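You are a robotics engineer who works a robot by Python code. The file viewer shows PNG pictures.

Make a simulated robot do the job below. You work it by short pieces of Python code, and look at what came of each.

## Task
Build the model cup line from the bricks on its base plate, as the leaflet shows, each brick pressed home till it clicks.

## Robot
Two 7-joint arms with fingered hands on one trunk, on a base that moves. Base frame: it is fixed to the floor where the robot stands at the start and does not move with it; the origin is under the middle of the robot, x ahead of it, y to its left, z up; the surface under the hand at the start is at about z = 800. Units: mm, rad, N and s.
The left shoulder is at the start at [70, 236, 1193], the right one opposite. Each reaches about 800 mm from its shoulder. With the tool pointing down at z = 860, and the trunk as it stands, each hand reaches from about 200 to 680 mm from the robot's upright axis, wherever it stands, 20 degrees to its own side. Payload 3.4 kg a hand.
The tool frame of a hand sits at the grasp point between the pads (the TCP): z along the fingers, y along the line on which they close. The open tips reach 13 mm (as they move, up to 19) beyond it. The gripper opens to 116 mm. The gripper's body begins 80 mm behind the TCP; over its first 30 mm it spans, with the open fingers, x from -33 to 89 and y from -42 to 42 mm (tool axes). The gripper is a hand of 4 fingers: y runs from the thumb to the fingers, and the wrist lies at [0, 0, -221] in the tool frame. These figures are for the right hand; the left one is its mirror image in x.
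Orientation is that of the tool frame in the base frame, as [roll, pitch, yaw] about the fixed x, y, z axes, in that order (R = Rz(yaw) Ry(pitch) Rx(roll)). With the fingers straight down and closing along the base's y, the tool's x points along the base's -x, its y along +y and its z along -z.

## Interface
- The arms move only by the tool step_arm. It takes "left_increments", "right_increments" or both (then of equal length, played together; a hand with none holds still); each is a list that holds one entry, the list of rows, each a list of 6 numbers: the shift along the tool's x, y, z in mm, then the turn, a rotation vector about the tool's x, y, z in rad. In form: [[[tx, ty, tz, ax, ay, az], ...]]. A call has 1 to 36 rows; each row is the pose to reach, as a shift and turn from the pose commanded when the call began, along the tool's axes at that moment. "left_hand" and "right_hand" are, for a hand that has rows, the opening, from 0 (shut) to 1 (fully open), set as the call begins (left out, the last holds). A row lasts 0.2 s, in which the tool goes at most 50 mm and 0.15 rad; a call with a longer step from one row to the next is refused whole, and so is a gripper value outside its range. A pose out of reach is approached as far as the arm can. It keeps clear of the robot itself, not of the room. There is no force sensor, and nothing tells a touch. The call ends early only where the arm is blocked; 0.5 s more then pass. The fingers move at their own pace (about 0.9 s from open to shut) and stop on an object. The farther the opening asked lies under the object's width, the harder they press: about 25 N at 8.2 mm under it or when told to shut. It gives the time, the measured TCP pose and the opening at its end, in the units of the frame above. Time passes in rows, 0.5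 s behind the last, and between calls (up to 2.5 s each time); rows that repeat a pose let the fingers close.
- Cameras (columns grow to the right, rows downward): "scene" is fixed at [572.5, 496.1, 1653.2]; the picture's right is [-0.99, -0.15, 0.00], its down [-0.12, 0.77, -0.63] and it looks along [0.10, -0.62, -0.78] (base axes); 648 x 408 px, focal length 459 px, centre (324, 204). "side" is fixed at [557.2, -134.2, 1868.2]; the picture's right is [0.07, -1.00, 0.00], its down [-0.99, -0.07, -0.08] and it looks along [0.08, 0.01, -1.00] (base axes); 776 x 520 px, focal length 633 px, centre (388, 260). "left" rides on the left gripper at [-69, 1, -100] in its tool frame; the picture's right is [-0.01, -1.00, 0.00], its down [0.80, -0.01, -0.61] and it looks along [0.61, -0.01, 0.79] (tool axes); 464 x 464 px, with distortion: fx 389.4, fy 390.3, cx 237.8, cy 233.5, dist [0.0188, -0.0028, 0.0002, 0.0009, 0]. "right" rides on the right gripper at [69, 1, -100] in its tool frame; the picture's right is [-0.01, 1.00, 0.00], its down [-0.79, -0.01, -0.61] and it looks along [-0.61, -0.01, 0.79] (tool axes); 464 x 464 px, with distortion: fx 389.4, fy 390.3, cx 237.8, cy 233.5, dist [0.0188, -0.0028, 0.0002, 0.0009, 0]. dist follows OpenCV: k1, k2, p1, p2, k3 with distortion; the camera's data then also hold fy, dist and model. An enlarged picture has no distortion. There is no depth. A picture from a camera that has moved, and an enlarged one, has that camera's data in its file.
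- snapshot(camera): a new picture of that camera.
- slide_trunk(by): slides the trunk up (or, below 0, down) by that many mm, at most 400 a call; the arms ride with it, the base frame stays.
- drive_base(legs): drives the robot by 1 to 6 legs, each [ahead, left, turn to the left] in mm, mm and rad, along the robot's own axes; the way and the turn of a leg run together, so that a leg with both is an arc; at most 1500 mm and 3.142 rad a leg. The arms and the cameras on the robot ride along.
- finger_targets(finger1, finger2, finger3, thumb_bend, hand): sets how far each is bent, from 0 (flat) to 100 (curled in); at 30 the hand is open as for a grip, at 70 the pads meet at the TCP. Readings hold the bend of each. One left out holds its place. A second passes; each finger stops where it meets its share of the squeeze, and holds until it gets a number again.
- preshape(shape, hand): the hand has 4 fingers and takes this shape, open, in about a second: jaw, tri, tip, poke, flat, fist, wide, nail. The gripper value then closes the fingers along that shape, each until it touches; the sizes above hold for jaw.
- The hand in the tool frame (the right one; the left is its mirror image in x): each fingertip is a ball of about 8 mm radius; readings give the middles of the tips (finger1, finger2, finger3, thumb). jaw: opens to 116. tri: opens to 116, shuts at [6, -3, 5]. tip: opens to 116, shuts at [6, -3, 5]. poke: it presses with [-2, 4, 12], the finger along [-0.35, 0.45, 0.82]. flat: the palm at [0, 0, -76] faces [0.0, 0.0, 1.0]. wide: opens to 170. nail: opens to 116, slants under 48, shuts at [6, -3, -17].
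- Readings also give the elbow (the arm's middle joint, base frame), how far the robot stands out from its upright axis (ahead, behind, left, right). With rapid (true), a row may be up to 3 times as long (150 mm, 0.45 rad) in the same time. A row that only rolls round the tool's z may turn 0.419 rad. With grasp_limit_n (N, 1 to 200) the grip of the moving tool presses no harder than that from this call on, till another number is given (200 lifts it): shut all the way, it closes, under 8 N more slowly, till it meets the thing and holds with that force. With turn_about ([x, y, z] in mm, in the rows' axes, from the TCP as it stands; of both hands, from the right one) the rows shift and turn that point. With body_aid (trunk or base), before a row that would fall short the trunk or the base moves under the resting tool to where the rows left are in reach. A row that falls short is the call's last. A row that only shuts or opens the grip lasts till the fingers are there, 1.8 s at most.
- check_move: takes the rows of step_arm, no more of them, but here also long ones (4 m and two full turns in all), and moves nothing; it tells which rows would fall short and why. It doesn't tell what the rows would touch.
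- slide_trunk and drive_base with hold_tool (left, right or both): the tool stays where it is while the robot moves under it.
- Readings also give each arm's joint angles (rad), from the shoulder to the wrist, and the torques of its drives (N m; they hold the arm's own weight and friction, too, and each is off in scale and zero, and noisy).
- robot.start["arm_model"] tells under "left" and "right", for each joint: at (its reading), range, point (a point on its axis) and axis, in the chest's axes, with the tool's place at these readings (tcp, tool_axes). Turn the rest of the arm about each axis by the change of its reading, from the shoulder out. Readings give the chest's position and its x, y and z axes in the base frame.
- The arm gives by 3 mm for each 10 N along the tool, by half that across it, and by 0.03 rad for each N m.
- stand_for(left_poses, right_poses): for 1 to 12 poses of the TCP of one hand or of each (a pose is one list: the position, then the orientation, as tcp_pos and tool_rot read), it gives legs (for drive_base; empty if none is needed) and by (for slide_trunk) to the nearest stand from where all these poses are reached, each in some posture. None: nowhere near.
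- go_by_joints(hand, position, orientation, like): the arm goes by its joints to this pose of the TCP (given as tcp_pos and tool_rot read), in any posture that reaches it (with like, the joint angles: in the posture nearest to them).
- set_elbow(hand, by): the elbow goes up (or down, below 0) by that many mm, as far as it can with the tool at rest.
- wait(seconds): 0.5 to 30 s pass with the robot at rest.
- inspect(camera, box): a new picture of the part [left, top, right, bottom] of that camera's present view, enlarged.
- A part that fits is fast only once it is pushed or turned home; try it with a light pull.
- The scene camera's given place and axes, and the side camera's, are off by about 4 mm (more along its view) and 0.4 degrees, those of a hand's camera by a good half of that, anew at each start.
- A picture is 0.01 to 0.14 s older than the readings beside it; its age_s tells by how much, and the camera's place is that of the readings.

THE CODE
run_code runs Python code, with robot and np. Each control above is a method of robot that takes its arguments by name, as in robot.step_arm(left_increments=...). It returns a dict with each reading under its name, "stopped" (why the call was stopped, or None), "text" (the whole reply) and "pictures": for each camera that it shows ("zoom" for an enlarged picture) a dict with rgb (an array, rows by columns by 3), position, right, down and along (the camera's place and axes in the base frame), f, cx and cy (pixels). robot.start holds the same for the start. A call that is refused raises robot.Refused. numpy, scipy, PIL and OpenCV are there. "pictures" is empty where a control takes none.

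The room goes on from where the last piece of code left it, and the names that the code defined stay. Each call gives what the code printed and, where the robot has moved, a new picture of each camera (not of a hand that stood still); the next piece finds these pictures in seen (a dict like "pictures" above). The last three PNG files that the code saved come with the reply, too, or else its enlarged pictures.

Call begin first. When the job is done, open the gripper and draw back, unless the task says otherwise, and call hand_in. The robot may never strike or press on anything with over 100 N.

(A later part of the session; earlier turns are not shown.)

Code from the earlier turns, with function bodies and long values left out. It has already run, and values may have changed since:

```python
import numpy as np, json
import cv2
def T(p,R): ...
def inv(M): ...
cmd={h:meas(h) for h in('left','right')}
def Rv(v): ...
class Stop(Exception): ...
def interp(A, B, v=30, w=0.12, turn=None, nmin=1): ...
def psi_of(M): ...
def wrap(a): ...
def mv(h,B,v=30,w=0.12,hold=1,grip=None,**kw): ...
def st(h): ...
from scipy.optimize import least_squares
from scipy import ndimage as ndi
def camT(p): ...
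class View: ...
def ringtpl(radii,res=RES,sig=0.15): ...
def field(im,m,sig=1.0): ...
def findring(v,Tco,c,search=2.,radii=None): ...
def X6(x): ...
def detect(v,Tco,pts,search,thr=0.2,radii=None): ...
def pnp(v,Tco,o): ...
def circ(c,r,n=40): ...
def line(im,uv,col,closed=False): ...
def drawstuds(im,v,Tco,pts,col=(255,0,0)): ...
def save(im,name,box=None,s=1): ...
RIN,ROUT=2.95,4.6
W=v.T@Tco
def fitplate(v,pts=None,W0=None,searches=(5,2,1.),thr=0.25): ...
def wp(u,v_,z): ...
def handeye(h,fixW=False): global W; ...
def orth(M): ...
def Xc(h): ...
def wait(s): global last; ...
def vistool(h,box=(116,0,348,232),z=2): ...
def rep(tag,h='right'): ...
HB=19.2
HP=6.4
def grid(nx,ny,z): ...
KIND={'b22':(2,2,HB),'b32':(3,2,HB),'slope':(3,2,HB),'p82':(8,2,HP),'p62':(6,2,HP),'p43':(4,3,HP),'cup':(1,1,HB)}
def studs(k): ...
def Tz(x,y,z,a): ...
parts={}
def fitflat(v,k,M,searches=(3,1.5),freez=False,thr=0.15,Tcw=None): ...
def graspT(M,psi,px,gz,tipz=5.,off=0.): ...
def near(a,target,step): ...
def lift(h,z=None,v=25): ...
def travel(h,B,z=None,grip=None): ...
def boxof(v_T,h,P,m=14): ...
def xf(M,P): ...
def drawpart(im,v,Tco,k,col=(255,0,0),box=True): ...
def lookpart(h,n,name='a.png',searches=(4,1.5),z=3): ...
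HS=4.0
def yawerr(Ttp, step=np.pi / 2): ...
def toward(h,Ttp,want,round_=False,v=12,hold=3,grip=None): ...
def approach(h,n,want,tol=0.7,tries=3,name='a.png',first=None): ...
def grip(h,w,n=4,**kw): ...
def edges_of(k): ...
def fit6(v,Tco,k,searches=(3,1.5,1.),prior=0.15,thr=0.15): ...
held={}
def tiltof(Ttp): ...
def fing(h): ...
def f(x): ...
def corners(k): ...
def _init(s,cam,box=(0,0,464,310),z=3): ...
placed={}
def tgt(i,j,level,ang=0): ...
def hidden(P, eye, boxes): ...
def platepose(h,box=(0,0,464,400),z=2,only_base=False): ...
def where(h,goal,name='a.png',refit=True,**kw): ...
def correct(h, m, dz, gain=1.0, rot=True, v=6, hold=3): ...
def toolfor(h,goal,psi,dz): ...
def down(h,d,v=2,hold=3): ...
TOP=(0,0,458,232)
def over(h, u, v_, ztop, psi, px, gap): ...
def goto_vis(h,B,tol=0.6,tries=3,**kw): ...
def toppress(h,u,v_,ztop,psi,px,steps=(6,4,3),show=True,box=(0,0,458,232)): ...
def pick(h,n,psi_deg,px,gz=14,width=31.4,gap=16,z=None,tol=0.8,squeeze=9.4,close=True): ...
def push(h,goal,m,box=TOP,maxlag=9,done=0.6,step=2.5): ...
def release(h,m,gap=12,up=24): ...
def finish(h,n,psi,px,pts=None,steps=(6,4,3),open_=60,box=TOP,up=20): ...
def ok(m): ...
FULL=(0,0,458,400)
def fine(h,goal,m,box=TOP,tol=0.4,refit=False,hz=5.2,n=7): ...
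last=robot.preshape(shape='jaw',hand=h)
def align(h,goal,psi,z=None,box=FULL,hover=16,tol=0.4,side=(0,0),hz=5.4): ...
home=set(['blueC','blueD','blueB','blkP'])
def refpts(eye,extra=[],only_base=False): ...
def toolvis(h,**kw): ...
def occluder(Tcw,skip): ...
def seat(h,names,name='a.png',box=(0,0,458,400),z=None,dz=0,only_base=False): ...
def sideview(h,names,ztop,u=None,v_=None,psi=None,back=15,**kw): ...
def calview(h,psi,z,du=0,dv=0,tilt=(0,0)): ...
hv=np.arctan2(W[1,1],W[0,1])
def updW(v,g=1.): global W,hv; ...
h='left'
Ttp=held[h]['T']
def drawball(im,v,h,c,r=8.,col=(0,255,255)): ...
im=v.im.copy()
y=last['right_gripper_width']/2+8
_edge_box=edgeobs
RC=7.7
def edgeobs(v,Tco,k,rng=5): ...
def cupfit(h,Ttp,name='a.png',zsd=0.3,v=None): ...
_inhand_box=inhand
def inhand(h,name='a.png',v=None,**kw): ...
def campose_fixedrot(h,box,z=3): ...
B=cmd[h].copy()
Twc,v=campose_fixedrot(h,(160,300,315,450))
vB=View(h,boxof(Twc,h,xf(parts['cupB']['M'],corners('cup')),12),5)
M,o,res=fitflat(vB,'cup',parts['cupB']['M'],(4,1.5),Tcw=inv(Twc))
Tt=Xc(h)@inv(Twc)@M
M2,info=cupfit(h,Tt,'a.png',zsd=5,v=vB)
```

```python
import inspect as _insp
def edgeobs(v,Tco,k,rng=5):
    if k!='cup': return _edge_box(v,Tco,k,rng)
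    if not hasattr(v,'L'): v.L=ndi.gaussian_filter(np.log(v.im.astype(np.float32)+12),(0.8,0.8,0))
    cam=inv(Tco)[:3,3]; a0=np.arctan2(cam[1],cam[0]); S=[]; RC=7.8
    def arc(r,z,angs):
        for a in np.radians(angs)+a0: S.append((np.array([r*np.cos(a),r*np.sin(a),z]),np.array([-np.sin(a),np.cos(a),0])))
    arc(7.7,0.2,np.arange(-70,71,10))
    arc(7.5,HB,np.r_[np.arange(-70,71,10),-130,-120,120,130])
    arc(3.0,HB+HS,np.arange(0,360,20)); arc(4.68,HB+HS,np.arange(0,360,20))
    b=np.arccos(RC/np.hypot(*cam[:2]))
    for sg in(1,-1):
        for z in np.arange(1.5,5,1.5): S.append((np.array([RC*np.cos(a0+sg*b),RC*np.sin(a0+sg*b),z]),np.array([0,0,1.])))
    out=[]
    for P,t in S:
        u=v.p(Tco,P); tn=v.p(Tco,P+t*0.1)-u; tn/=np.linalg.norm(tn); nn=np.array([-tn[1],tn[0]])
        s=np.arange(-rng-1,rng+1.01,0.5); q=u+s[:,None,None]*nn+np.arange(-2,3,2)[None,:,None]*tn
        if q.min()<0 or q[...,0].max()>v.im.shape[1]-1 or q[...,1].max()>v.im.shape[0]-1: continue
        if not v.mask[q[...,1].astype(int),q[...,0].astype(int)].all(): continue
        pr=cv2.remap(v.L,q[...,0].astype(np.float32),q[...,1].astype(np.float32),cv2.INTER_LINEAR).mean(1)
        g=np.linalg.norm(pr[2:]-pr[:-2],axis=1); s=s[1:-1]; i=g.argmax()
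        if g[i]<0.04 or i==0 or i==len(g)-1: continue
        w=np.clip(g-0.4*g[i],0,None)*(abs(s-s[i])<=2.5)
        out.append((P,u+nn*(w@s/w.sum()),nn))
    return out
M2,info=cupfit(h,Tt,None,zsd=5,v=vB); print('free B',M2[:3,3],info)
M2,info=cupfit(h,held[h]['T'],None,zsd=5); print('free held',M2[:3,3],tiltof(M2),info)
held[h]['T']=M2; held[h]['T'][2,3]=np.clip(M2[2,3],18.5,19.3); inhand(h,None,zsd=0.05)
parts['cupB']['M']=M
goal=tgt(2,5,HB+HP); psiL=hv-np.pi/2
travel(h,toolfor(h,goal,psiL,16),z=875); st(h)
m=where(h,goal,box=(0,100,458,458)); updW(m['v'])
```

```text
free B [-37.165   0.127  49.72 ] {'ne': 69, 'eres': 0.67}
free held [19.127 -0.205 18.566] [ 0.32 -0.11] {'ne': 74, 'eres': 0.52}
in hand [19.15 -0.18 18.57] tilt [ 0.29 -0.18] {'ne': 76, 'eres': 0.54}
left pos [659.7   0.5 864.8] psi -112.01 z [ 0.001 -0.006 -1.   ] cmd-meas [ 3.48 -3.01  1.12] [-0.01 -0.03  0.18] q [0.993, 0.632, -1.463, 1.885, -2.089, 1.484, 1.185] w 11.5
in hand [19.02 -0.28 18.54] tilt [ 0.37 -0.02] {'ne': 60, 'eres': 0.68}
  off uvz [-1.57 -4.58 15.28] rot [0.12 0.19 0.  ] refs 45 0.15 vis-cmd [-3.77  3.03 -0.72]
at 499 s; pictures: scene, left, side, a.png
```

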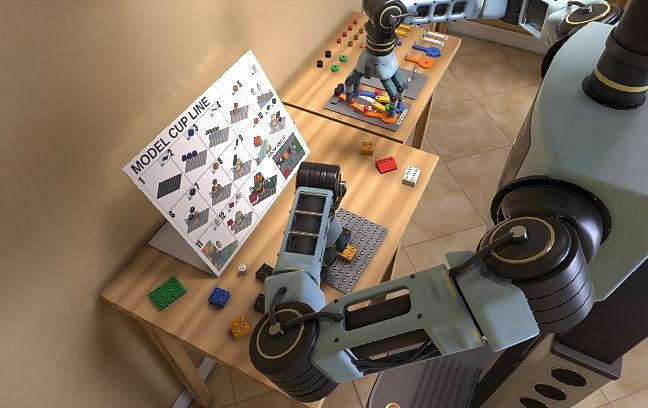

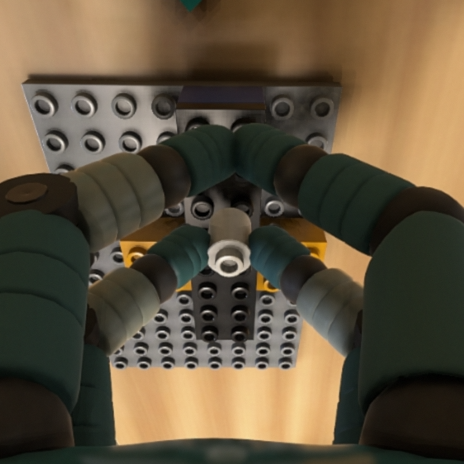

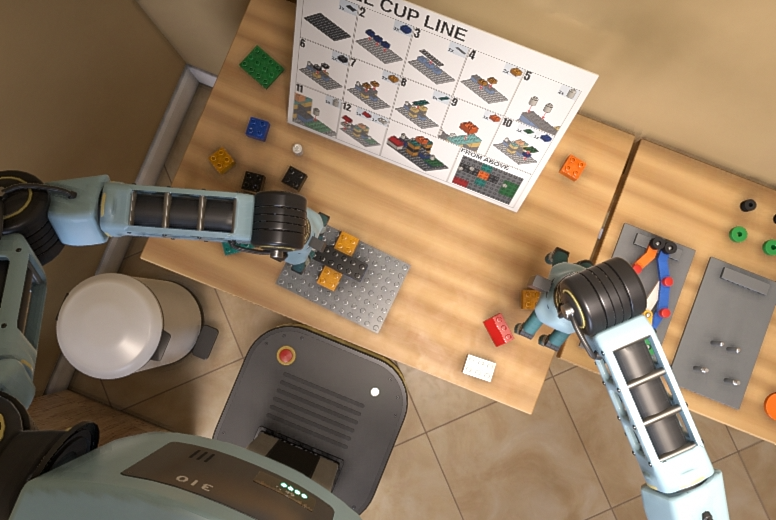

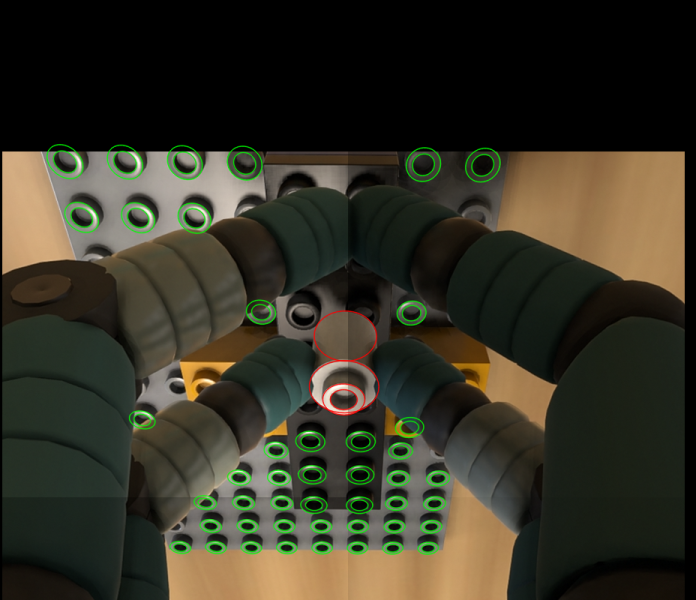

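```python
MID=(0,60,458,430)
correct(h,m,8); m=where(h,goal,box=MID,name=None)
m=fine(h,goal,m,box=MID,hz=5.6,tol=0.35)
m=push(h,goal,m,box=MID,maxlag=4,step=1.5,done=0.3); inhand(h)
```

```text
in hand [18.99 -0.3  18.51] tilt [0.37 0.05] {'ne': 63, 'eres': 0.51}
  off uvz [1.24 1.81 8.4 ] rot [0.23 0.19 0.  ] refs 45 0.10 vis-cmd [-2.66  1.14 -0.28]
  off uvz [0.56 0.12 6.09] rot [-0.   -0.47  0.  ] refs 46 0.15 vis-cmd [-2.88  0.99  0.07]
  off uvz [ 0.27 -0.1   5.38] rot [0.12 0.27 0.  ] refs 46 0.14 vis-cmd [-3.12  0.89 -0.07]
in hand [18.83 -0.47 18.42] tilt [1.21 0.56] {'ne': 64, 'eres': 0.54}
  off uvz [0.09 0.04 3.12] rot [0.64 1.05 0.01] refs 46 0.13 vis-cmd [-3.15  0.93  0.34]
in hand [18.99 -0.2  18.14] tilt [ 0.25 -0.22] {'ne': 66, 'eres': 0.61}
  off uvz [0.03 0.05 2.91] rot [-0.18  0.05 -0.  ] refs 48 0.12 vis-cmd [-2.78  1.05  1.34]
in hand [19.16 -0.04 17.95] tilt [-0.75 -0.69] {'ne': 67, 'eres': 0.68}
  off uvz [-0.03  0.07  1.06] rot [-0.68 -1.01  0.01] refs 45 0.13 vis-cmd [-2.5   1.2   0.78]
in hand [18.93 -0.06 17.7 ] tilt [-0.2  -0.37] {'ne': 69, 'eres': 0.87}
  off uvz [-0.12  0.09  0.35] rot [-0.34 -0.5   0.  ] refs 46 0.11 vis-cmd [-2.55  1.08  1.31]
in hand [18.62 -0.12 17.19] tilt [0.01 0.04] {'ne': 72, 'eres': 1.12}
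  off uvz [-0.27  0.09  0.46] rot [ 0.09 -0.37  0.  ] refs 47 0.13 vis-cmd [-2.66  0.96  2.39]
in hand [18.68 -0.16 17.22] tilt [0.45 0.21] {'ne': 67, 'eres': 0.8}
  off uvz [-0.15  0.08  0.26] rot [ 0.27 -0.02 -0.  ] refs 49 0.13 vis-cmd [-2.72  0.95  3.69]
in hand [18.68 -0.16 17.24] tilt [0.46 0.21] {'ne': 67, 'eres': 0.78}
at 507 s; pictures: scene, left, side, a.png
```

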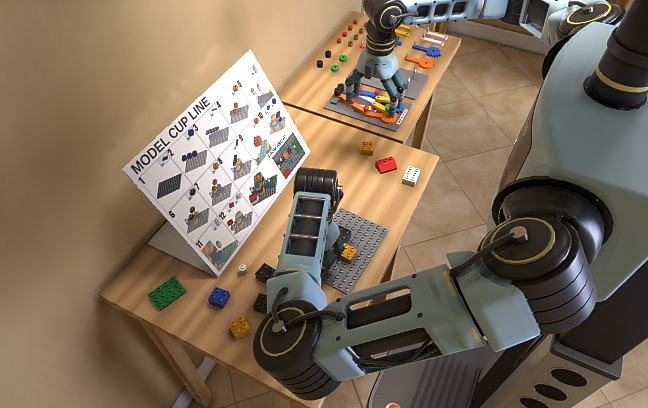

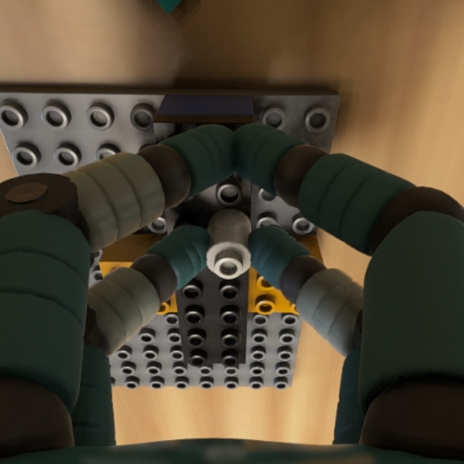

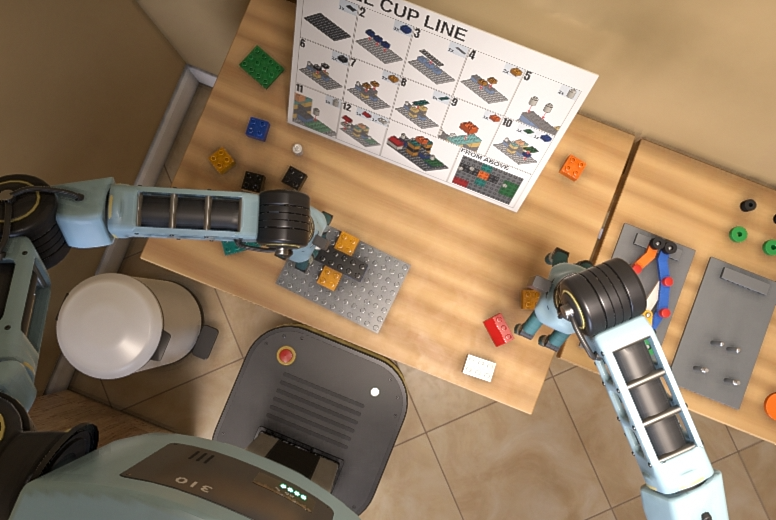

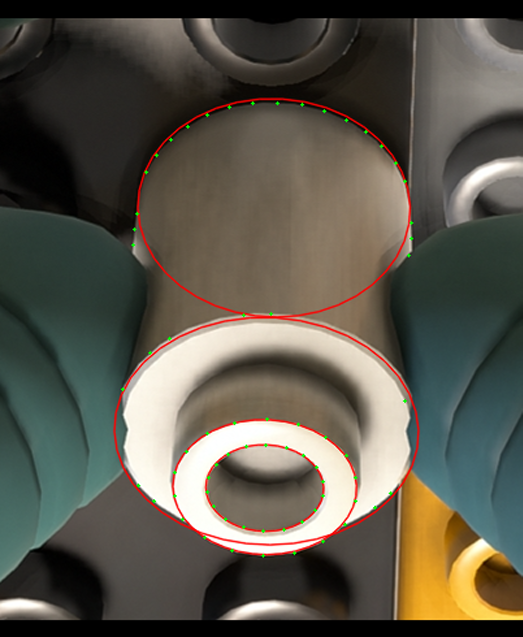

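```python
l0=m['l0']; down(h,2); m=where(h,goal,box=MID,name=None); m['l0']=l0
release(h,m,gap=14,up=14); grip(h,70,4)
def cupseat(h,n,name='a.png',box=MID):
    vp=platepose(h,box=box); G=placed[n]
    bx=boxof(inv(vp.Tco),h,xf(G,np.r_[corners('cup'),[[0,0,HB+HS]]]),6); v=View(h,bx,5)
    M,info=cupfit(h,Xc(h)@vp.Tco@G,name,zsd=0.02,v=v); Q=inv(vp.Tco)@inv(Xc(h))@M
    U=v.p(vp.Tco@Q,studs('cup')[0]); Pw=xf(G,studs('cup')[0]); zz=np.linspace(-2,5,701); d=np.linalg.norm(v.p(vp.Tco,Pw+zz[:,None]*[0,0,1])-U,axis=1)
    print('  cup',n,'bottom off',(Q[:3,3]-G[:3,3]).round(2),'tilt',np.degrees(Q[:2,2]).round(2),'stud height',zz[d.argmin()].round(2),'miss px',d.min().round(1),info,'refs',len(vp.o))
    return zz[d.argmin()]
cupseat(h,'cupC')
```

```text
in hand [18.31 -0.28 16.47] tilt [-0.19  0.22] {'ne': 74, 'eres': 1.16}
  off uvz [-0.48  0.11  0.82] rot [ 0.25 -0.81  0.  ] refs 44 0.11 vis-cmd [-2.78  0.99  5.46]
  cup cupC bottom off [ 0.02  0.1  -0.  ] tilt [ 0.34 -0.25] stud height 0.19 miss px 0.0 {'ne': 59, 'eres': 0.55} refs 74
at 513 s; pictures: scene, left, side, a.png
```

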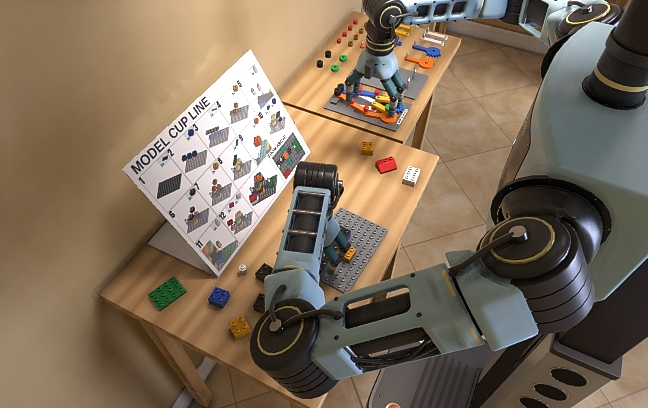

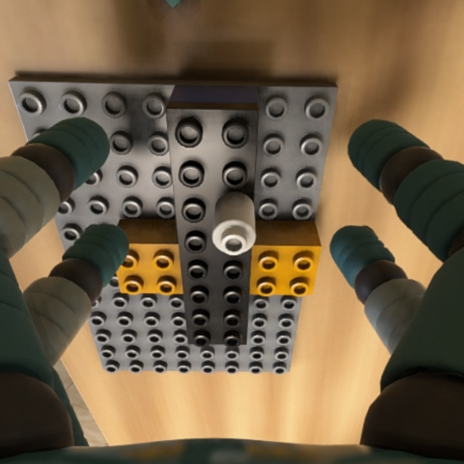

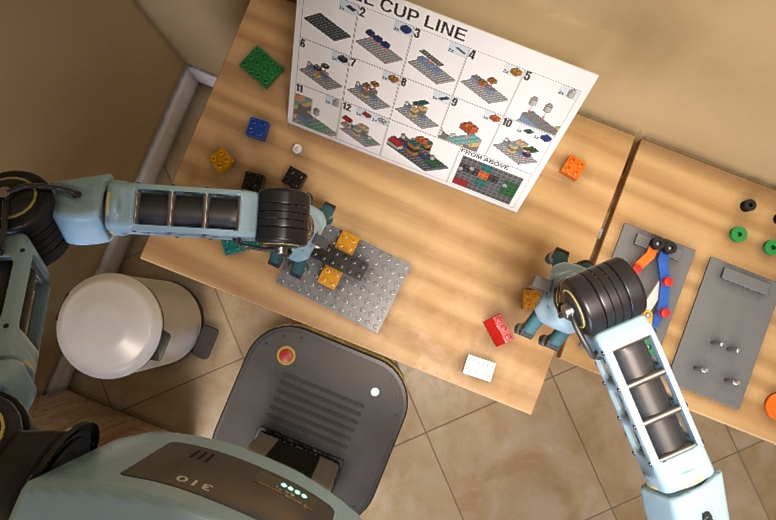

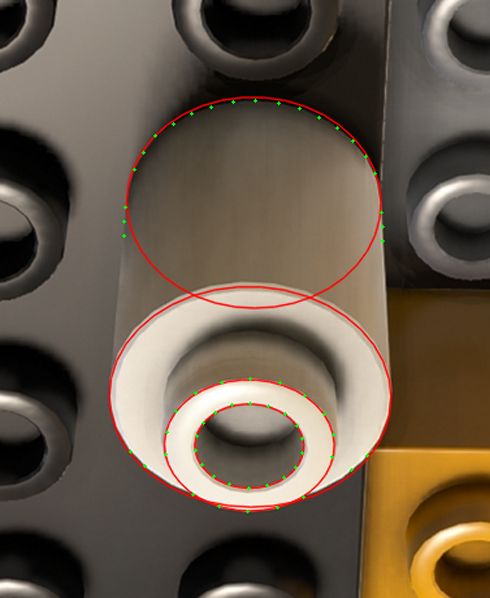

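```python
down(h,-8,v=8,hold=0); grip(h,0,5)
B=toppress(h,32,80,HB+HP+HB,psiL,19,steps=(4,2),box=MID); down(h,-12,v=4,hold=1); grip(h,70,4)
cupseat(h,'cupC')
```

```text
press: tcp [-0.35 -0.04 -1.67] lag 1.92 tips [[18.9, 5.2, 2.6], [19.4, -4.6, 2.6]]
  press: tcp [-0.33 -0.07 -1.81] lag 3.77 tips [[18.9, 5.2, 2.6], [19.4, -4.6, 2.6]]
  cup cupC bottom off [0.03 0.1  0.  ] tilt [ 0.37 -0.27] stud height 0.25 miss px 0.1 {'ne': 59, 'eres': 0.47} refs 76
at 525 s; pictures: scene, left, side, a.png
```

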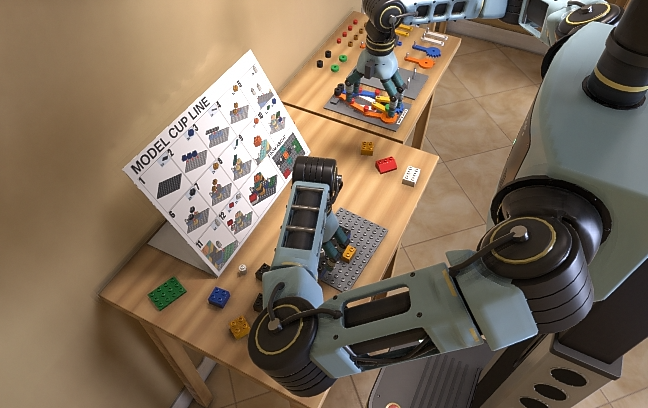

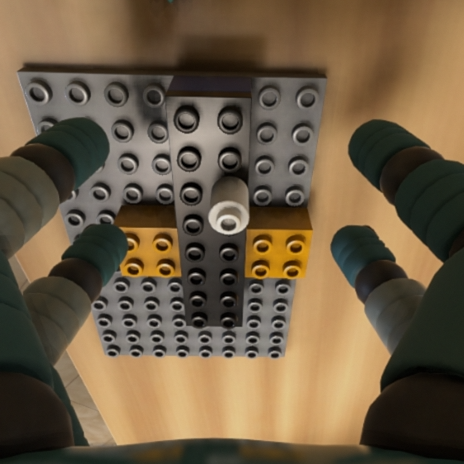

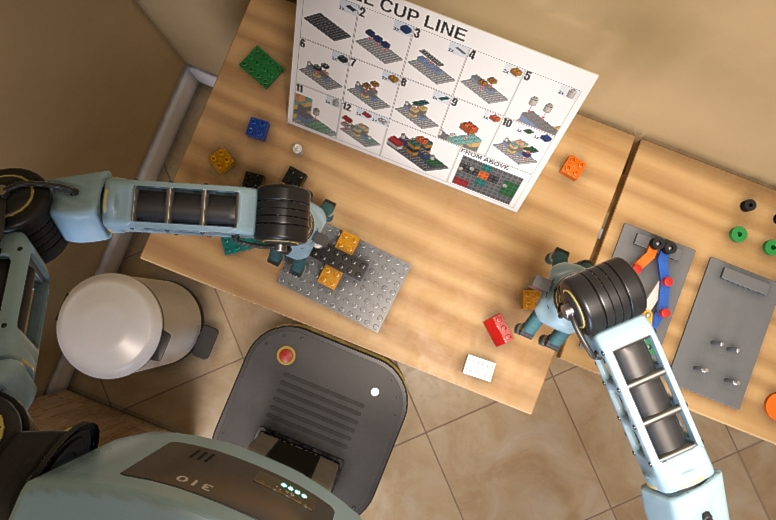

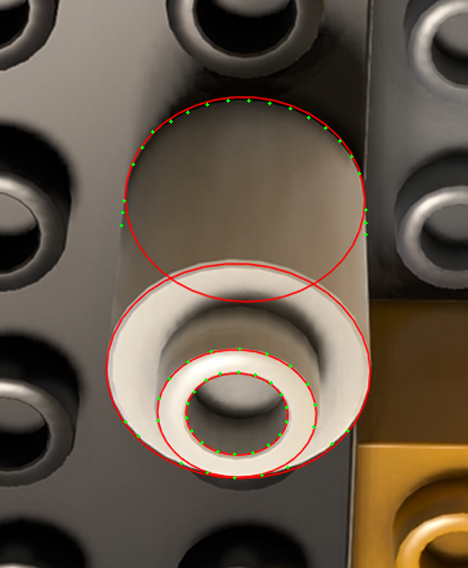

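```python
def pickcup(h,n,psi_deg,px,z=890):
    pick(h,n,psi_deg,px,gz=14.8,width=15.6,gap=14,z=z,close=False,tol=0.6)
    inhand(h,None)
    grip(h,20,2); grip(h,8,6); fing(h); inhand(h,None)
    lift(h,cmd[h][2,3]+20,v=6); wait(1); inhand(h)
pickcup(h,'cupB',248,19,z=885); st(h)
```

```text
cupB in tool [20.6  -2.33 48.35] world [712.9 209.5 799.4] yaw 0.0 n 1 res 0.0 dz nan
cupB in tool [18.4   0.63 24.92] world [712.8 210.2 799.4] yaw 0.0 n 1 res 0.0 dz nan
cupB in tool [19.11  0.28 20.14] world [712.5 210.1 799.4] yaw 0.0 n 1 res 0.0 dz nan
in hand [18.64  0.24 19.74] tilt [ 0.58 -0.02] {'ne': 76, 'eres': 0.52}
tips [[-18.6, 3.7, 1.9], [18.9, 13.1, 4.2], [19.8, -13.2, 4.3], [-19.0, -8.5, 1.5]] w 11.3 [73.0, 67.0, 67.0, 67.0]
in hand [18.44 -0.13 18.56] tilt [ 0.59 -0.11] {'ne': 75, 'eres': 0.49}
in hand [18.45 -0.06 18.54] tilt [ 0.42 -0.19] {'ne': 75, 'eres': 0.6}
left pos [718.3 228.5 839.4] psi -112.01 z [ 0.    -0.001 -1.   ] cmd-meas [ 1.45 -1.22  0.18] [0.07 0.01 0.01] q [0.873, 1.295, -1.415, 1.95, -1.957, 1.162, 0.653] w 12.0
at 536 s; pictures: scene, left, side, a.png
```

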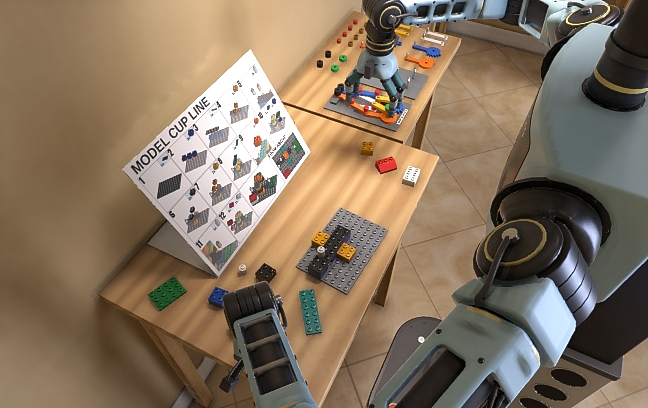

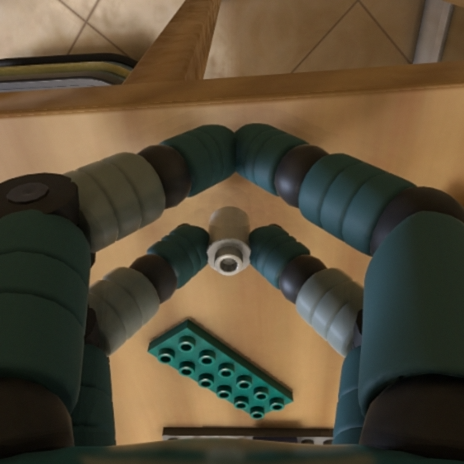

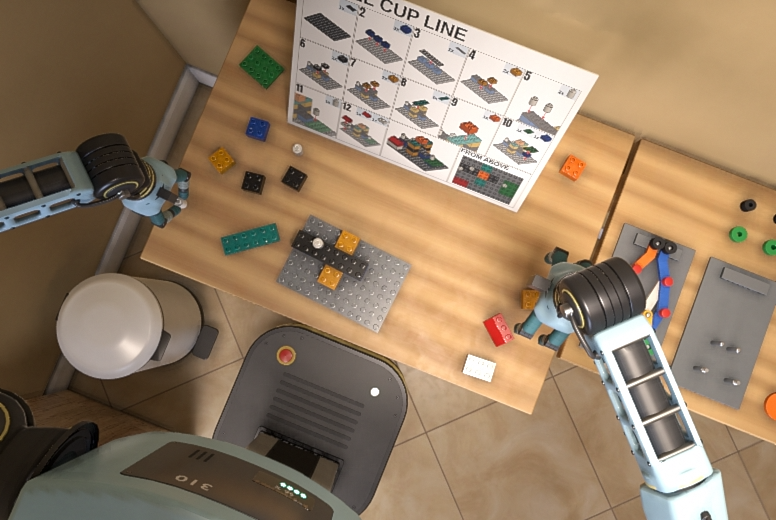

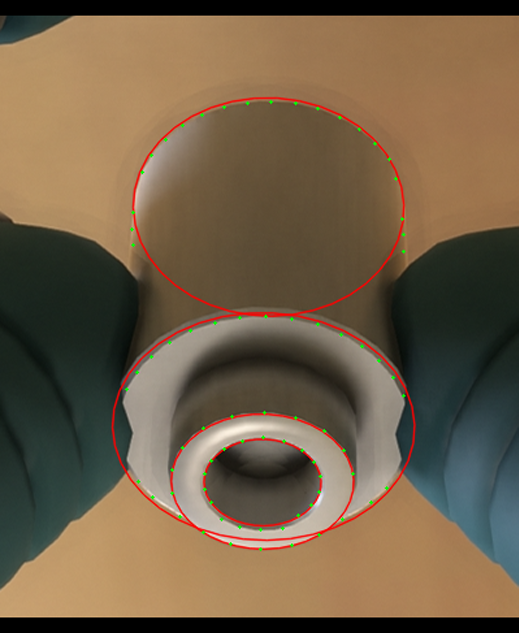

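```python
def placecup(h,goal,psi,box=MID,z=880):
    travel(h,toolfor(h,goal,psi,16),z=z)
    H0=held[h]['T'].copy()
    m=where(h,goal,box=box,name=None); updW(m['v'])
    correct(h,m,8); m=where(h,goal,box=box,name='b.png',refit=False)
    m=fine(h,goal,m,box=box,hz=5.6,tol=0.35)
    return push(h,goal,m,box=box,maxlag=4.2,step=1.5,done=-5)
goal=tgt(0,4,HB+HP)
m=placecup(h,goal,psiL); inhand(h)
```

```text
in hand [18.39 -0.19 18.58] tilt [0.5  0.04] {'ne': 66, 'eres': 0.5}
  off uvz [-0.07 -5.82 16.54] rot [0.16 0.17 0.  ] refs 54 0.10 vis-cmd [-5.67  2.24  0.61]
  plate moved by [ 2.6 -0.5] -0.59
  off uvz [-0.33 -0.02  6.69] rot [0.23 0.17 0.  ] refs 52 0.10 vis-cmd [-2.04  1.59 -0.65]
  off uvz [-0.99  0.5   6.02] rot [-0.28 -0.07 -0.  ] refs 53 0.11 vis-cmd [-1.15  2.2  -0.24]
  off uvz [0.   0.7  5.29] rot [ 0.38 -0.2  -0.  ] refs 48 0.10 vis-cmd [-0.84  1.82 -0.62]
  off uvz [0.74 0.41 5.65] rot [-0.4  -0.02 -0.  ] refs 52 0.12 vis-cmd [-0.83  1.02 -0.56]
  off uvz [-0.12 -0.33  5.12] rot [-0.03  0.27  0.  ] refs 50 0.10 vis-cmd [-1.13  1.42 -0.96]
in hand [18.34 -0.17 18.57] tilt [0.91 0.02] {'ne': 63, 'eres': 0.45}
  off uvz [0.17 0.09 3.1 ] rot [0.13 0.28 0.  ] refs 49 0.09 vis-cmd [-0.84  1.06 -0.59]
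in hand [18.51  0.02 18.37] tilt [ 0.29 -0.59] {'ne': 65, 'eres': 0.5}
  off uvz [0.18 0.1  2.76] rot [-0.49 -0.41  0.  ] refs 49 0.09 vis-cmd [-0.59  1.16  0.35]
in hand [18.7   0.13 18.32] tilt [-0.22 -0.92] {'ne': 69, 'eres': 0.43}
  off uvz [0.22 0.12 2.6 ] rot [-0.82 -0.98  0.01] refs 49 0.09 vis-cmd [-0.4   1.27  1.61]
in hand [18.52 -0.1  18.26] tilt [ 0.56 -0.28] {'ne': 65, 'eres': 0.4}
  off uvz [0.23 0.08 0.58] rot [-0.12 -0.2   0.  ] refs 50 0.10 vis-cmd [-0.75  1.2   1.03]
in hand [18.39 -0.23 18.21] tilt [1.12 0.08] {'ne': 69, 'eres': 0.43}
  off uvz [ 0.25  0.08 -0.39] rot [0.27 0.37 0.  ] refs 50 0.10 vis-cmd [-0.94  1.11  1.52]
in hand [18.28 -0.14 17.73] tilt [ 1.07 -0.07] {'ne': 67, 'eres': 0.7}
  off uvz [ 0.23  0.1  -0.35] rot [0.21 0.2  0.  ] refs 50 0.13 vis-cmd [-0.9   1.02  2.53]
in hand [18.11 -0.12 17.43] tilt [ 0.88 -0.1 ] {'ne': 69, 'eres': 0.9}
  off uvz [ 0.08  0.08 -0.12] rot [ 0.2  -0.03 -0.  ] refs 50 0.10 vis-cmd [-0.9   1.01  3.96]
in hand [18.18 -0.12 17.57] tilt [ 1.18 -0.04] {'ne': 66, 'eres': 0.4}
at 551 s; pictures: scene, left, side, b.png, a.png
```

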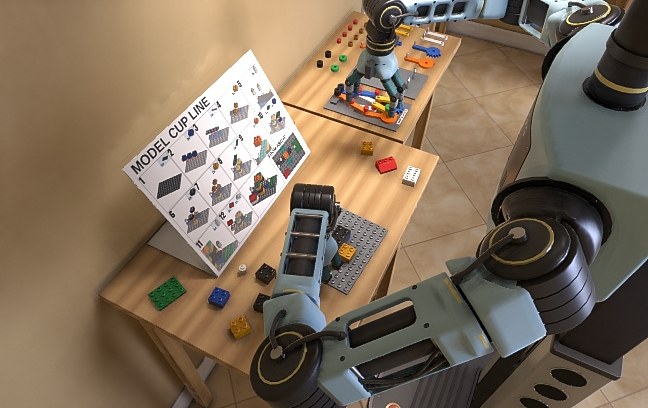

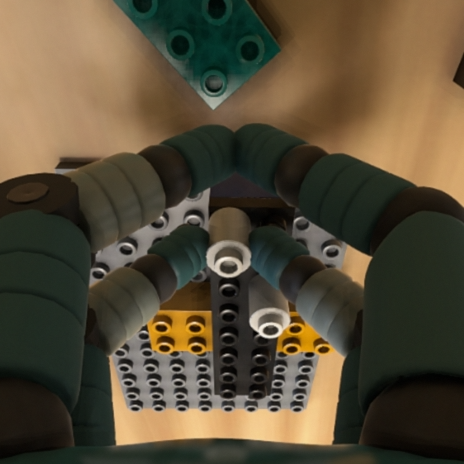

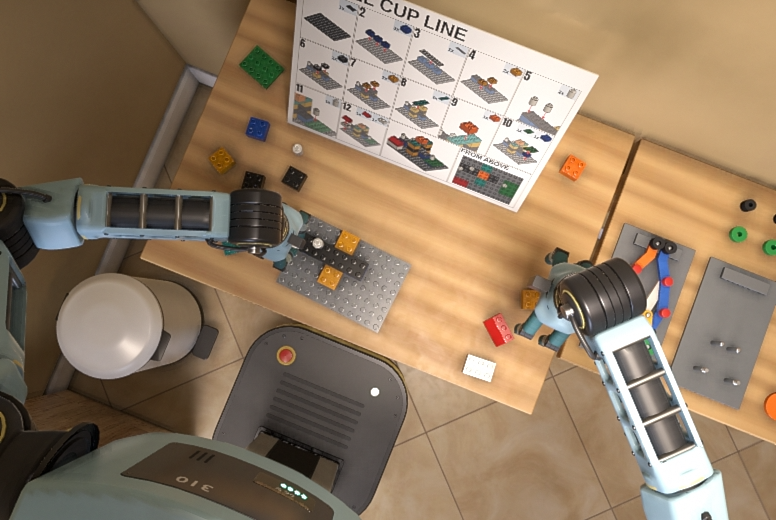

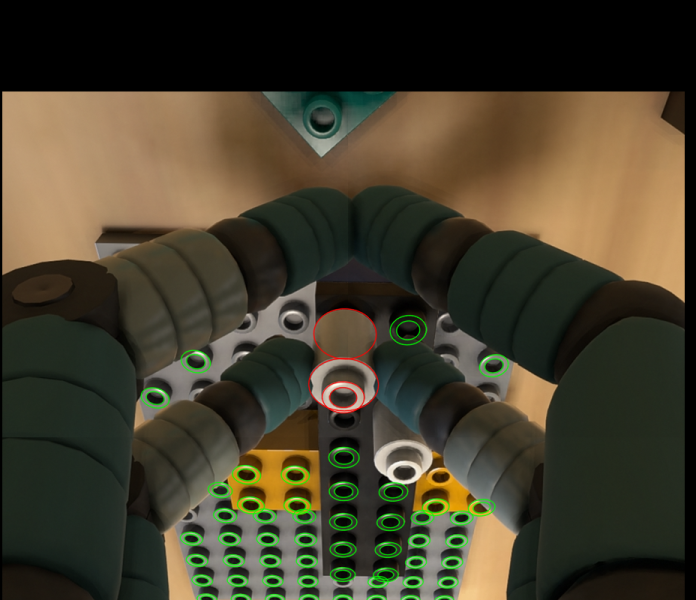

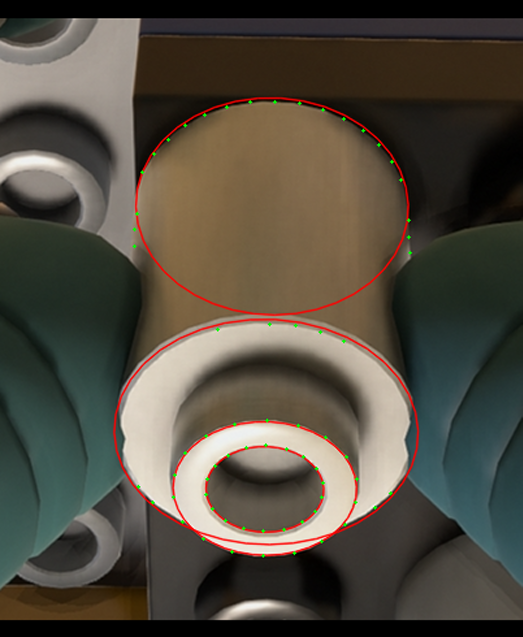

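```python
home.add('cupC')
release(h,m,gap=14,up=22); grip(h,0,5)
Tt,v=toolvis(h,box=MID); updW(v)
B=toppress(h,0,64,HB+HP+HB,psiL,19,steps=(4,3),box=MID); down(h,-13,v=4,hold=1); grip(h,70,4)
cupseat(h,'cupC','b.png'); cupseat(h,'cupB')
```

```text
press: tcp [-0.12  0.41 -1.64] lag 3.11 tips [[18.5, 4.9, 2.8], [18.8, -4.5, 3.0]]
  press: tcp [-0.01  0.42 -1.89] lag 5.85 tips [[18.5, 4.9, 2.8], [18.8, -4.5, 3.0]]
  cup cupC bottom off [0.05 0.07 0.  ] tilt [ 0.35 -0.14] stud height 0.19 miss px 0.1 {'ne': 65, 'eres': 0.59} refs 81
  cup cupB bottom off [-0.01  0.03 -0.  ] tilt [ 0.24 -0.16] stud height 0.11 miss px 0.4 {'ne': 62, 'eres': 0.76} refs 81
at 565 s; pictures: scene, left, side, b.png, a.png
```

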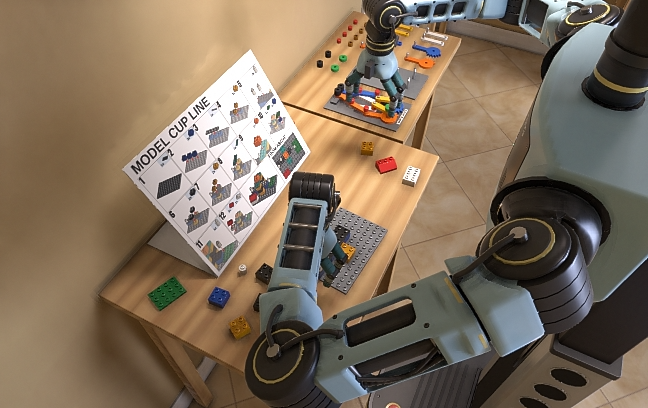

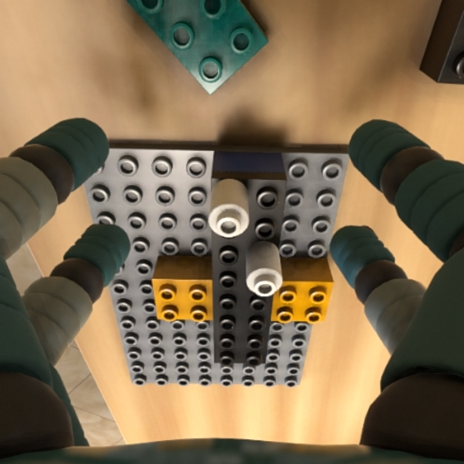

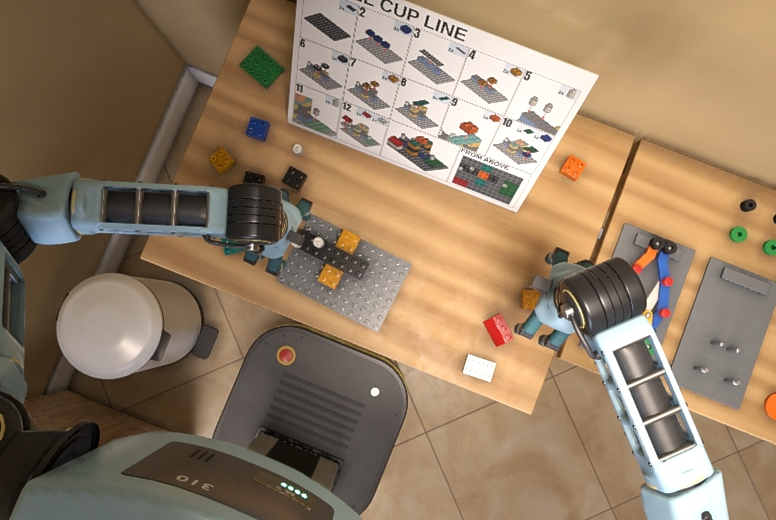

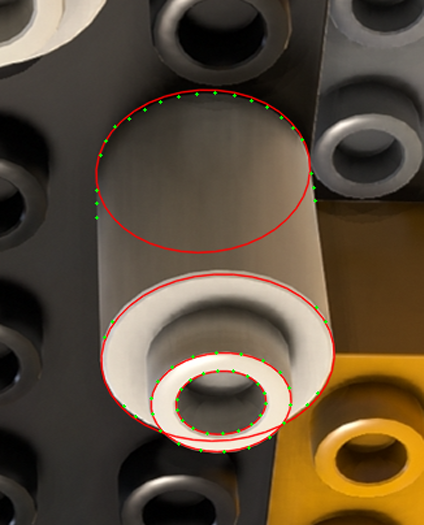

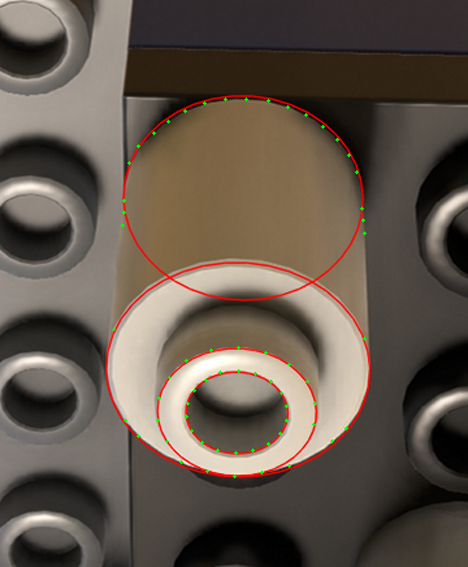

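```python
home.add('cupB')
pick(h,'blkA',170,-19,gz=15,gap=14,z=890); st(h)
```

```text
blkA in tool [-20.91   1.81  47.94] world [758.2  99.1 799.8] yaw -99.8 n 4 res 0.14 dz 0.33
blkA in tool [-18.33  -1.27  25.51] world [757.6  99.  799.6] yaw -99.79 n 4 res 0.3 dz 0.15
blkA in tool [-18.6    0.01  20.08] world [757.5  99.3 799.4] yaw -99.83 n 4 res 0.49 dz -0.01
tips [[-18.6, 22.4, 4.8], [18.4, 9.3, 1.4], [18.5, -9.0, 1.1], [-19.3, -21.3, 4.8]] w 23.1 [60.0, 71.0, 70.0, 61.0]
in hand [-18.5    0.25  19.79] tilt [-0.27  0.3 ] yaw 0.13 {'n': 4, 'res': 0.82, 'ne': 40, 'eres': 0.82}
left pos [738.2 102.2 844.9] psi 170.45 z [ 0.004  0.005 -1.   ] cmd-meas [ 1.25 -0.37  0.1 ] [-0.29  0.22 -0.1 ] q [1.08, 0.897, -1.557, 1.784, -1.967, 1.281, -0.475] w 23.1
at 577 s; pictures: scene, left, side, a.png
```

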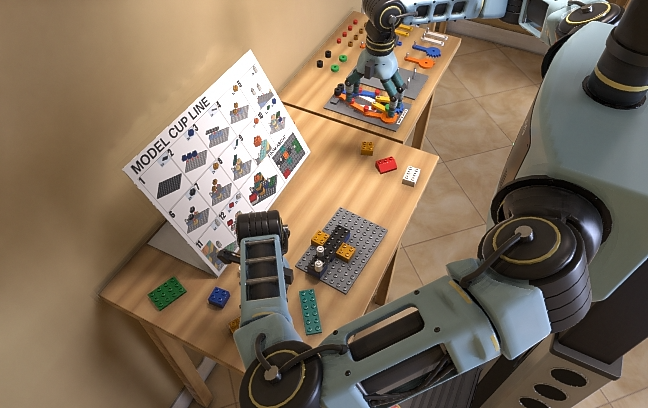

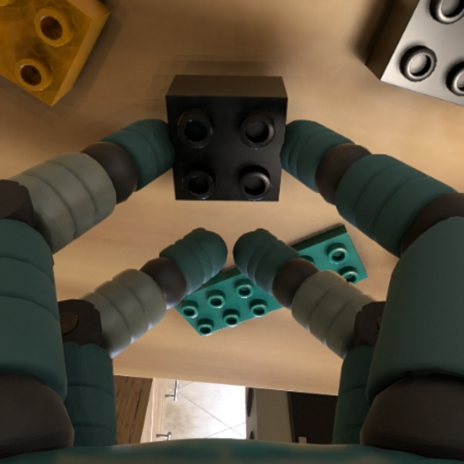

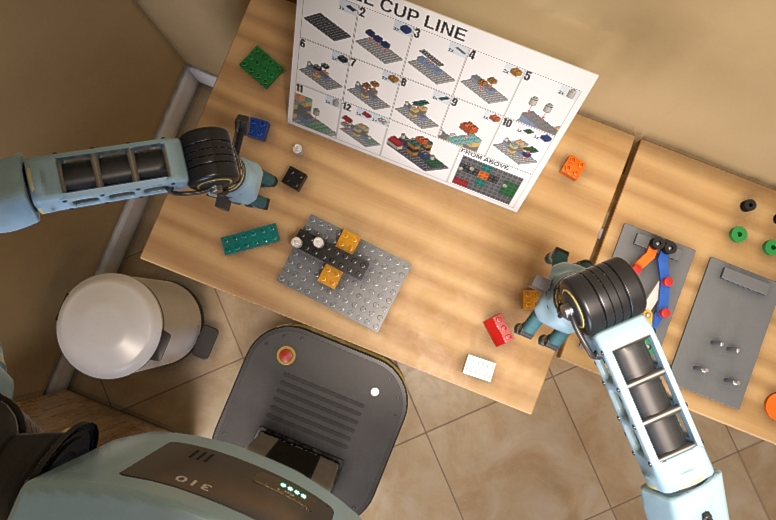

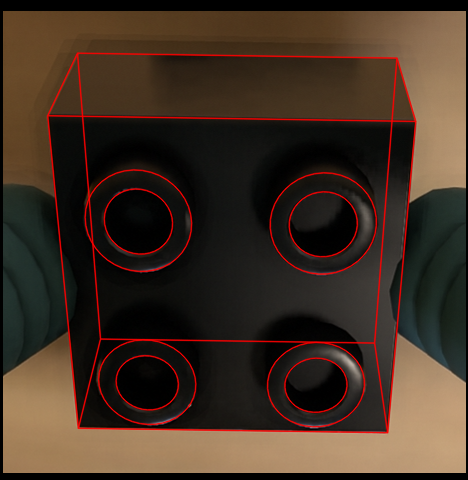

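```python
def align(h,goal,psi,z=None,box=FULL,hover=16,tol=0.4,side=(0,0),hz=5.4,mid=7.5):
    g2=T([side[0],side[1],0],np.eye(3))@goal
    travel(h,toolfor(h,g2,psi,hover),z=z)
    m=where(h,g2,box=box,name=None); updW(m['v']); correct(h,m,mid); m=where(h,goal,box=box,name='b.png',refit=False)
    return fine(h,goal,m,box=box,tol=tol,hz=hz)
goal=tgt(4.5,2.5,HB); psiF=hv+np.pi
m=align(h,goal,psiF,z=897,side=(0,-2),hover=24)
m=push(h,goal,m,box=FULL,done=1.2); inhand(h)
```

```text
in hand [-18.64   0.43  19.79] tilt [-0.08  0.11] yaw 0.02 {'n': 4, 'res': 0.68, 'ne': 41, 'eres': 0.29}
  off uvz [ 0.52 -1.1  21.06] rot [0.05 0.29 0.44] refs 24 0.23 vis-cmd [-1.42 -0.32 -2.9 ]
  plate moved by [ 1.4 -0.7] -0.5
  off uvz [-0.52 -2.1   9.43] rot [ 0.27 -0.06  0.48] refs 24 0.22 vis-cmd [ 0.15 -0.39 -1.05]
  off uvz [ 0.41 -1.23  5.88] rot [ 0.23 -0.01 -0.03] refs 17 0.17 vis-cmd [-0.96 -0.44 -0.65]
  off uvz [-0.23 -0.11  5.28] rot [-0.19 -0.25 -0.03] refs 18 0.22 vis-cmd [-0.68 -0.13 -0.7 ]
in hand [-18.35   0.39  19.68] tilt [-0.62  0.14] yaw -0.0 {'n': 4, 'res': 0.36, 'ne': 34, 'eres': 0.85}
  off uvz [ 0.07 -0.2   3.29] rot [-0.75 -0.26  0.04] refs 17 0.20 vis-cmd [-0.6  -0.46 -0.11]
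in hand [-18.74   0.38  19.09] tilt [ 0.32 -0.03] yaw -0.02 {'n': 4, 'res': 0.36, 'ne': 42, 'eres': 0.91}
  off uvz [ 0.05 -0.23  2.91] rot [ 0.4  -0.09  0.05] refs 16 0.21 vis-cmd [-1.03 -0.25  1.35]
in hand [-18.78   0.6   18.5 ] tilt [ 0.63 -0.3 ] yaw 0.04 {'n': 4, 'res': 0.47, 'ne': 35, 'eres': 0.49}
  off uvz [ 0.06 -0.17  2.66] rot [ 0.82  0.19 -0.  ] refs 14 0.17 vis-cmd [-1.14 -0.46  2.98]
in hand [-18.39   0.62  15.3 ] tilt [ 0.79 -0.21] yaw -0.11 {'n': 4, 'res': 0.71, 'ne': 35, 'eres': 0.39}
  off uvz [ 0.12 -0.16  2.62] rot [0.93 0.09 0.14] refs 14 0.15 vis-cmd [-0.79 -0.71  2.25]
in hand [-18.04   0.83  14.04] tilt [-0.24 -0.3 ] yaw -0.12 {'n': 4, 'res': 0.38, 'ne': 42, 'eres': 1.08}
  off uvz [ 0.12 -0.37  2.45] rot [0.06 0.18 0.19] refs 13 0.12 vis-cmd [-0.78 -0.96  3.27]
in hand [-18.51   0.51  11.23] tilt [ 1.8  -0.61] yaw -0.02 {'n': 4, 'res': 0.24, 'ne': 43, 'eres': 1.0}
  off uvz [ 0.06 -0.3   1.95] rot [2.11 0.45 0.04] refs 13 0.11 vis-cmd [-0.98 -0.44  2.46]
in hand [-18.31   0.53   8.46] tilt [ 2.42 -0.26] yaw -0.01 {'n': 4, 'res': 0.82, 'ne': 36, 'eres': 0.65}
  off uvz [ 0.14 -0.06  2.04] rot [2.62 0.15 0.01] refs 13 0.19 vis-cmd [-0.59 -0.73  2.31]
in hand [-18.39   0.52   6.1 ] tilt [ 2.15 -0.34] yaw -0.07 {'n': 4, 'res': 0.22, 'ne': 34, 'eres': 0.51}
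  off uvz [ 0.07 -0.2   1.95] rot [2.36 0.22 0.07] refs 12 0.12 vis-cmd [-0.75 -0.56  2.36]
in hand [-18.1    0.17   4.25] tilt [ 2.14 -0.41] yaw -0.12 {'n': 4, 'res': 0.25, 'ne': 34, 'eres': 0.51}
  off uvz [ 0.06 -0.22  1.91] rot [2.33 0.26 0.06] refs 12 0.13 vis-cmd [-0.36 -0.32  2.98]
in hand [-18.15   0.3    0.78] tilt [ 2.41 -0.44] yaw -0.03 {'n': 4, 'res': 0.41, 'ne': 33, 'eres': 0.57}
at 603 s; pictures: scene, left, side, b.png, a.png
```

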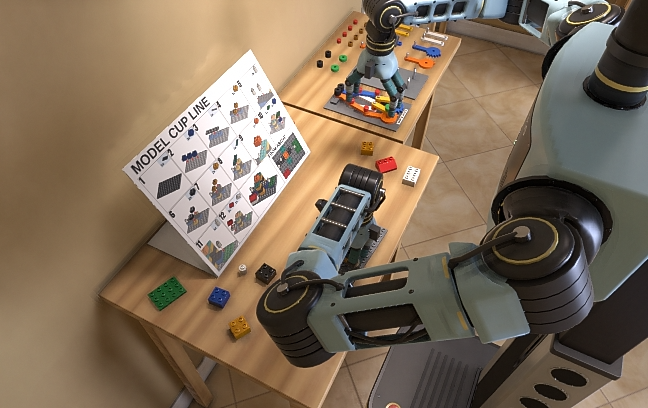

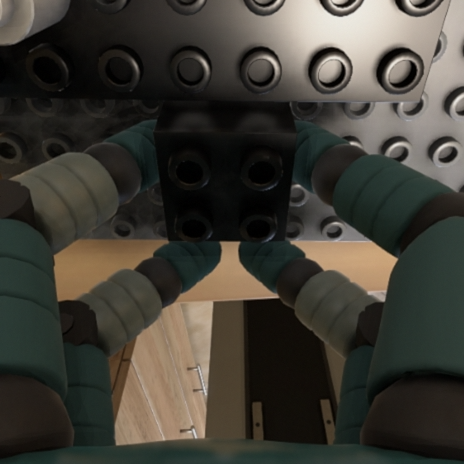

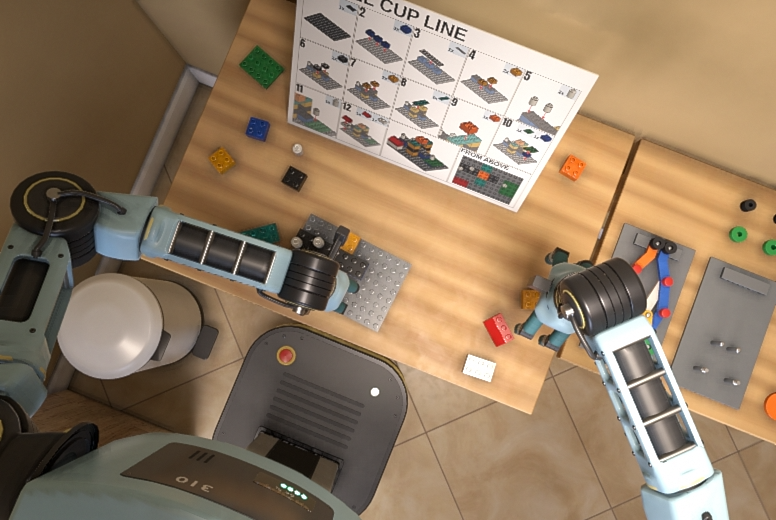

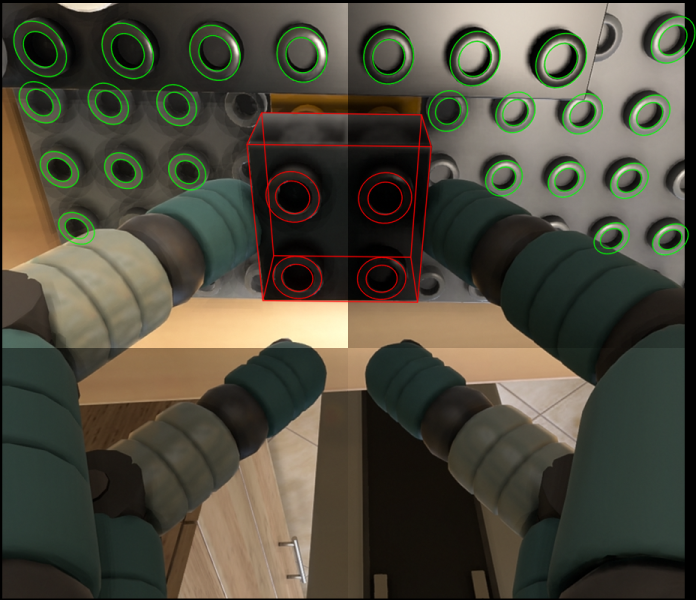

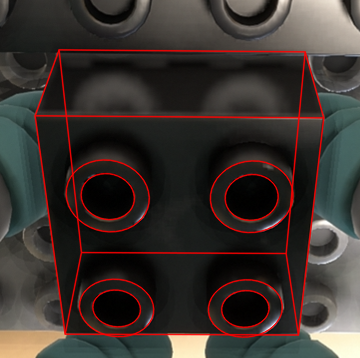

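```python
def push(h,goal,m,box=TOP,maxlag=9,done=0.6,step=2.5):
    l0=m['lag'][2]; z0=held[h]['T'][2,3]; down(h,m['e'][2]-2.6)
    for k in range(9):
        m=where(h,goal,box=box,name=None)
        if m['e'][2]<done or m['lag'][2]-l0>maxlag: break
        if z0-held[h]['T'][2,3]>2.2: print('slipping'); break
        if np.abs(m['e'][:2]).max()>0.9 or np.abs(np.degrees(m['er'])).max()>5: print('NOT CENTRED'); break
        down(h,step)
    m['l0']=l0
    return m
def finish(h,n,psi,px,pts=None,steps=(6,4,3),open_=70,box=FULL,up=20,extra=0):
    G=placed[n]; H=KIND[parts[n]['k']][2]
    grip(h,0,5); Tt,v=toolvis(h,box=box); updW(v)
    for q in (pts or [G[:2,3]]):
        toppress(h,q[0],q[1],G[2,3]+H+HS+extra,psi,px,steps,box=box); down(h,-up,v=5,hold=1)
    grip(h,open_,4); return seat(h,[n])
release(h,m,up=45)
out=finish(h,'blkA',psiF,-19,pts=[(72,41.5)],extra=2,steps=(6,4,4))
```

```text
press: tcp [ 0.23  0.63 -2.21] lag 3.1 tips [[-20.0, 6.8, 3.3], [-18.8, -1.9, 2.6]]
  press: tcp [-0.12  0.2  -3.78] lag 5.54 tips [[-18.1, 6.6, 2.0], [-18.4, -3.0, 3.1]]
  press: tcp [-0.14  0.22 -4.61] lag 8.7 tips [[-19.4, 6.8, 1.3], [-18.6, -3.6, 3.2]]
  seat blkA off [0.13 0.03 0.17] rot [ 0.23 -0.23  0.  ] corners [0.04 0.17 0.29 0.17] studs [0.24 0.33 0.37 0.4 ] {'n': 4, 'res': 0.26, 'ne': 33, 'eres': 0.71} refs 34
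at 619 s; pictures: scene, left, side, a.png
```

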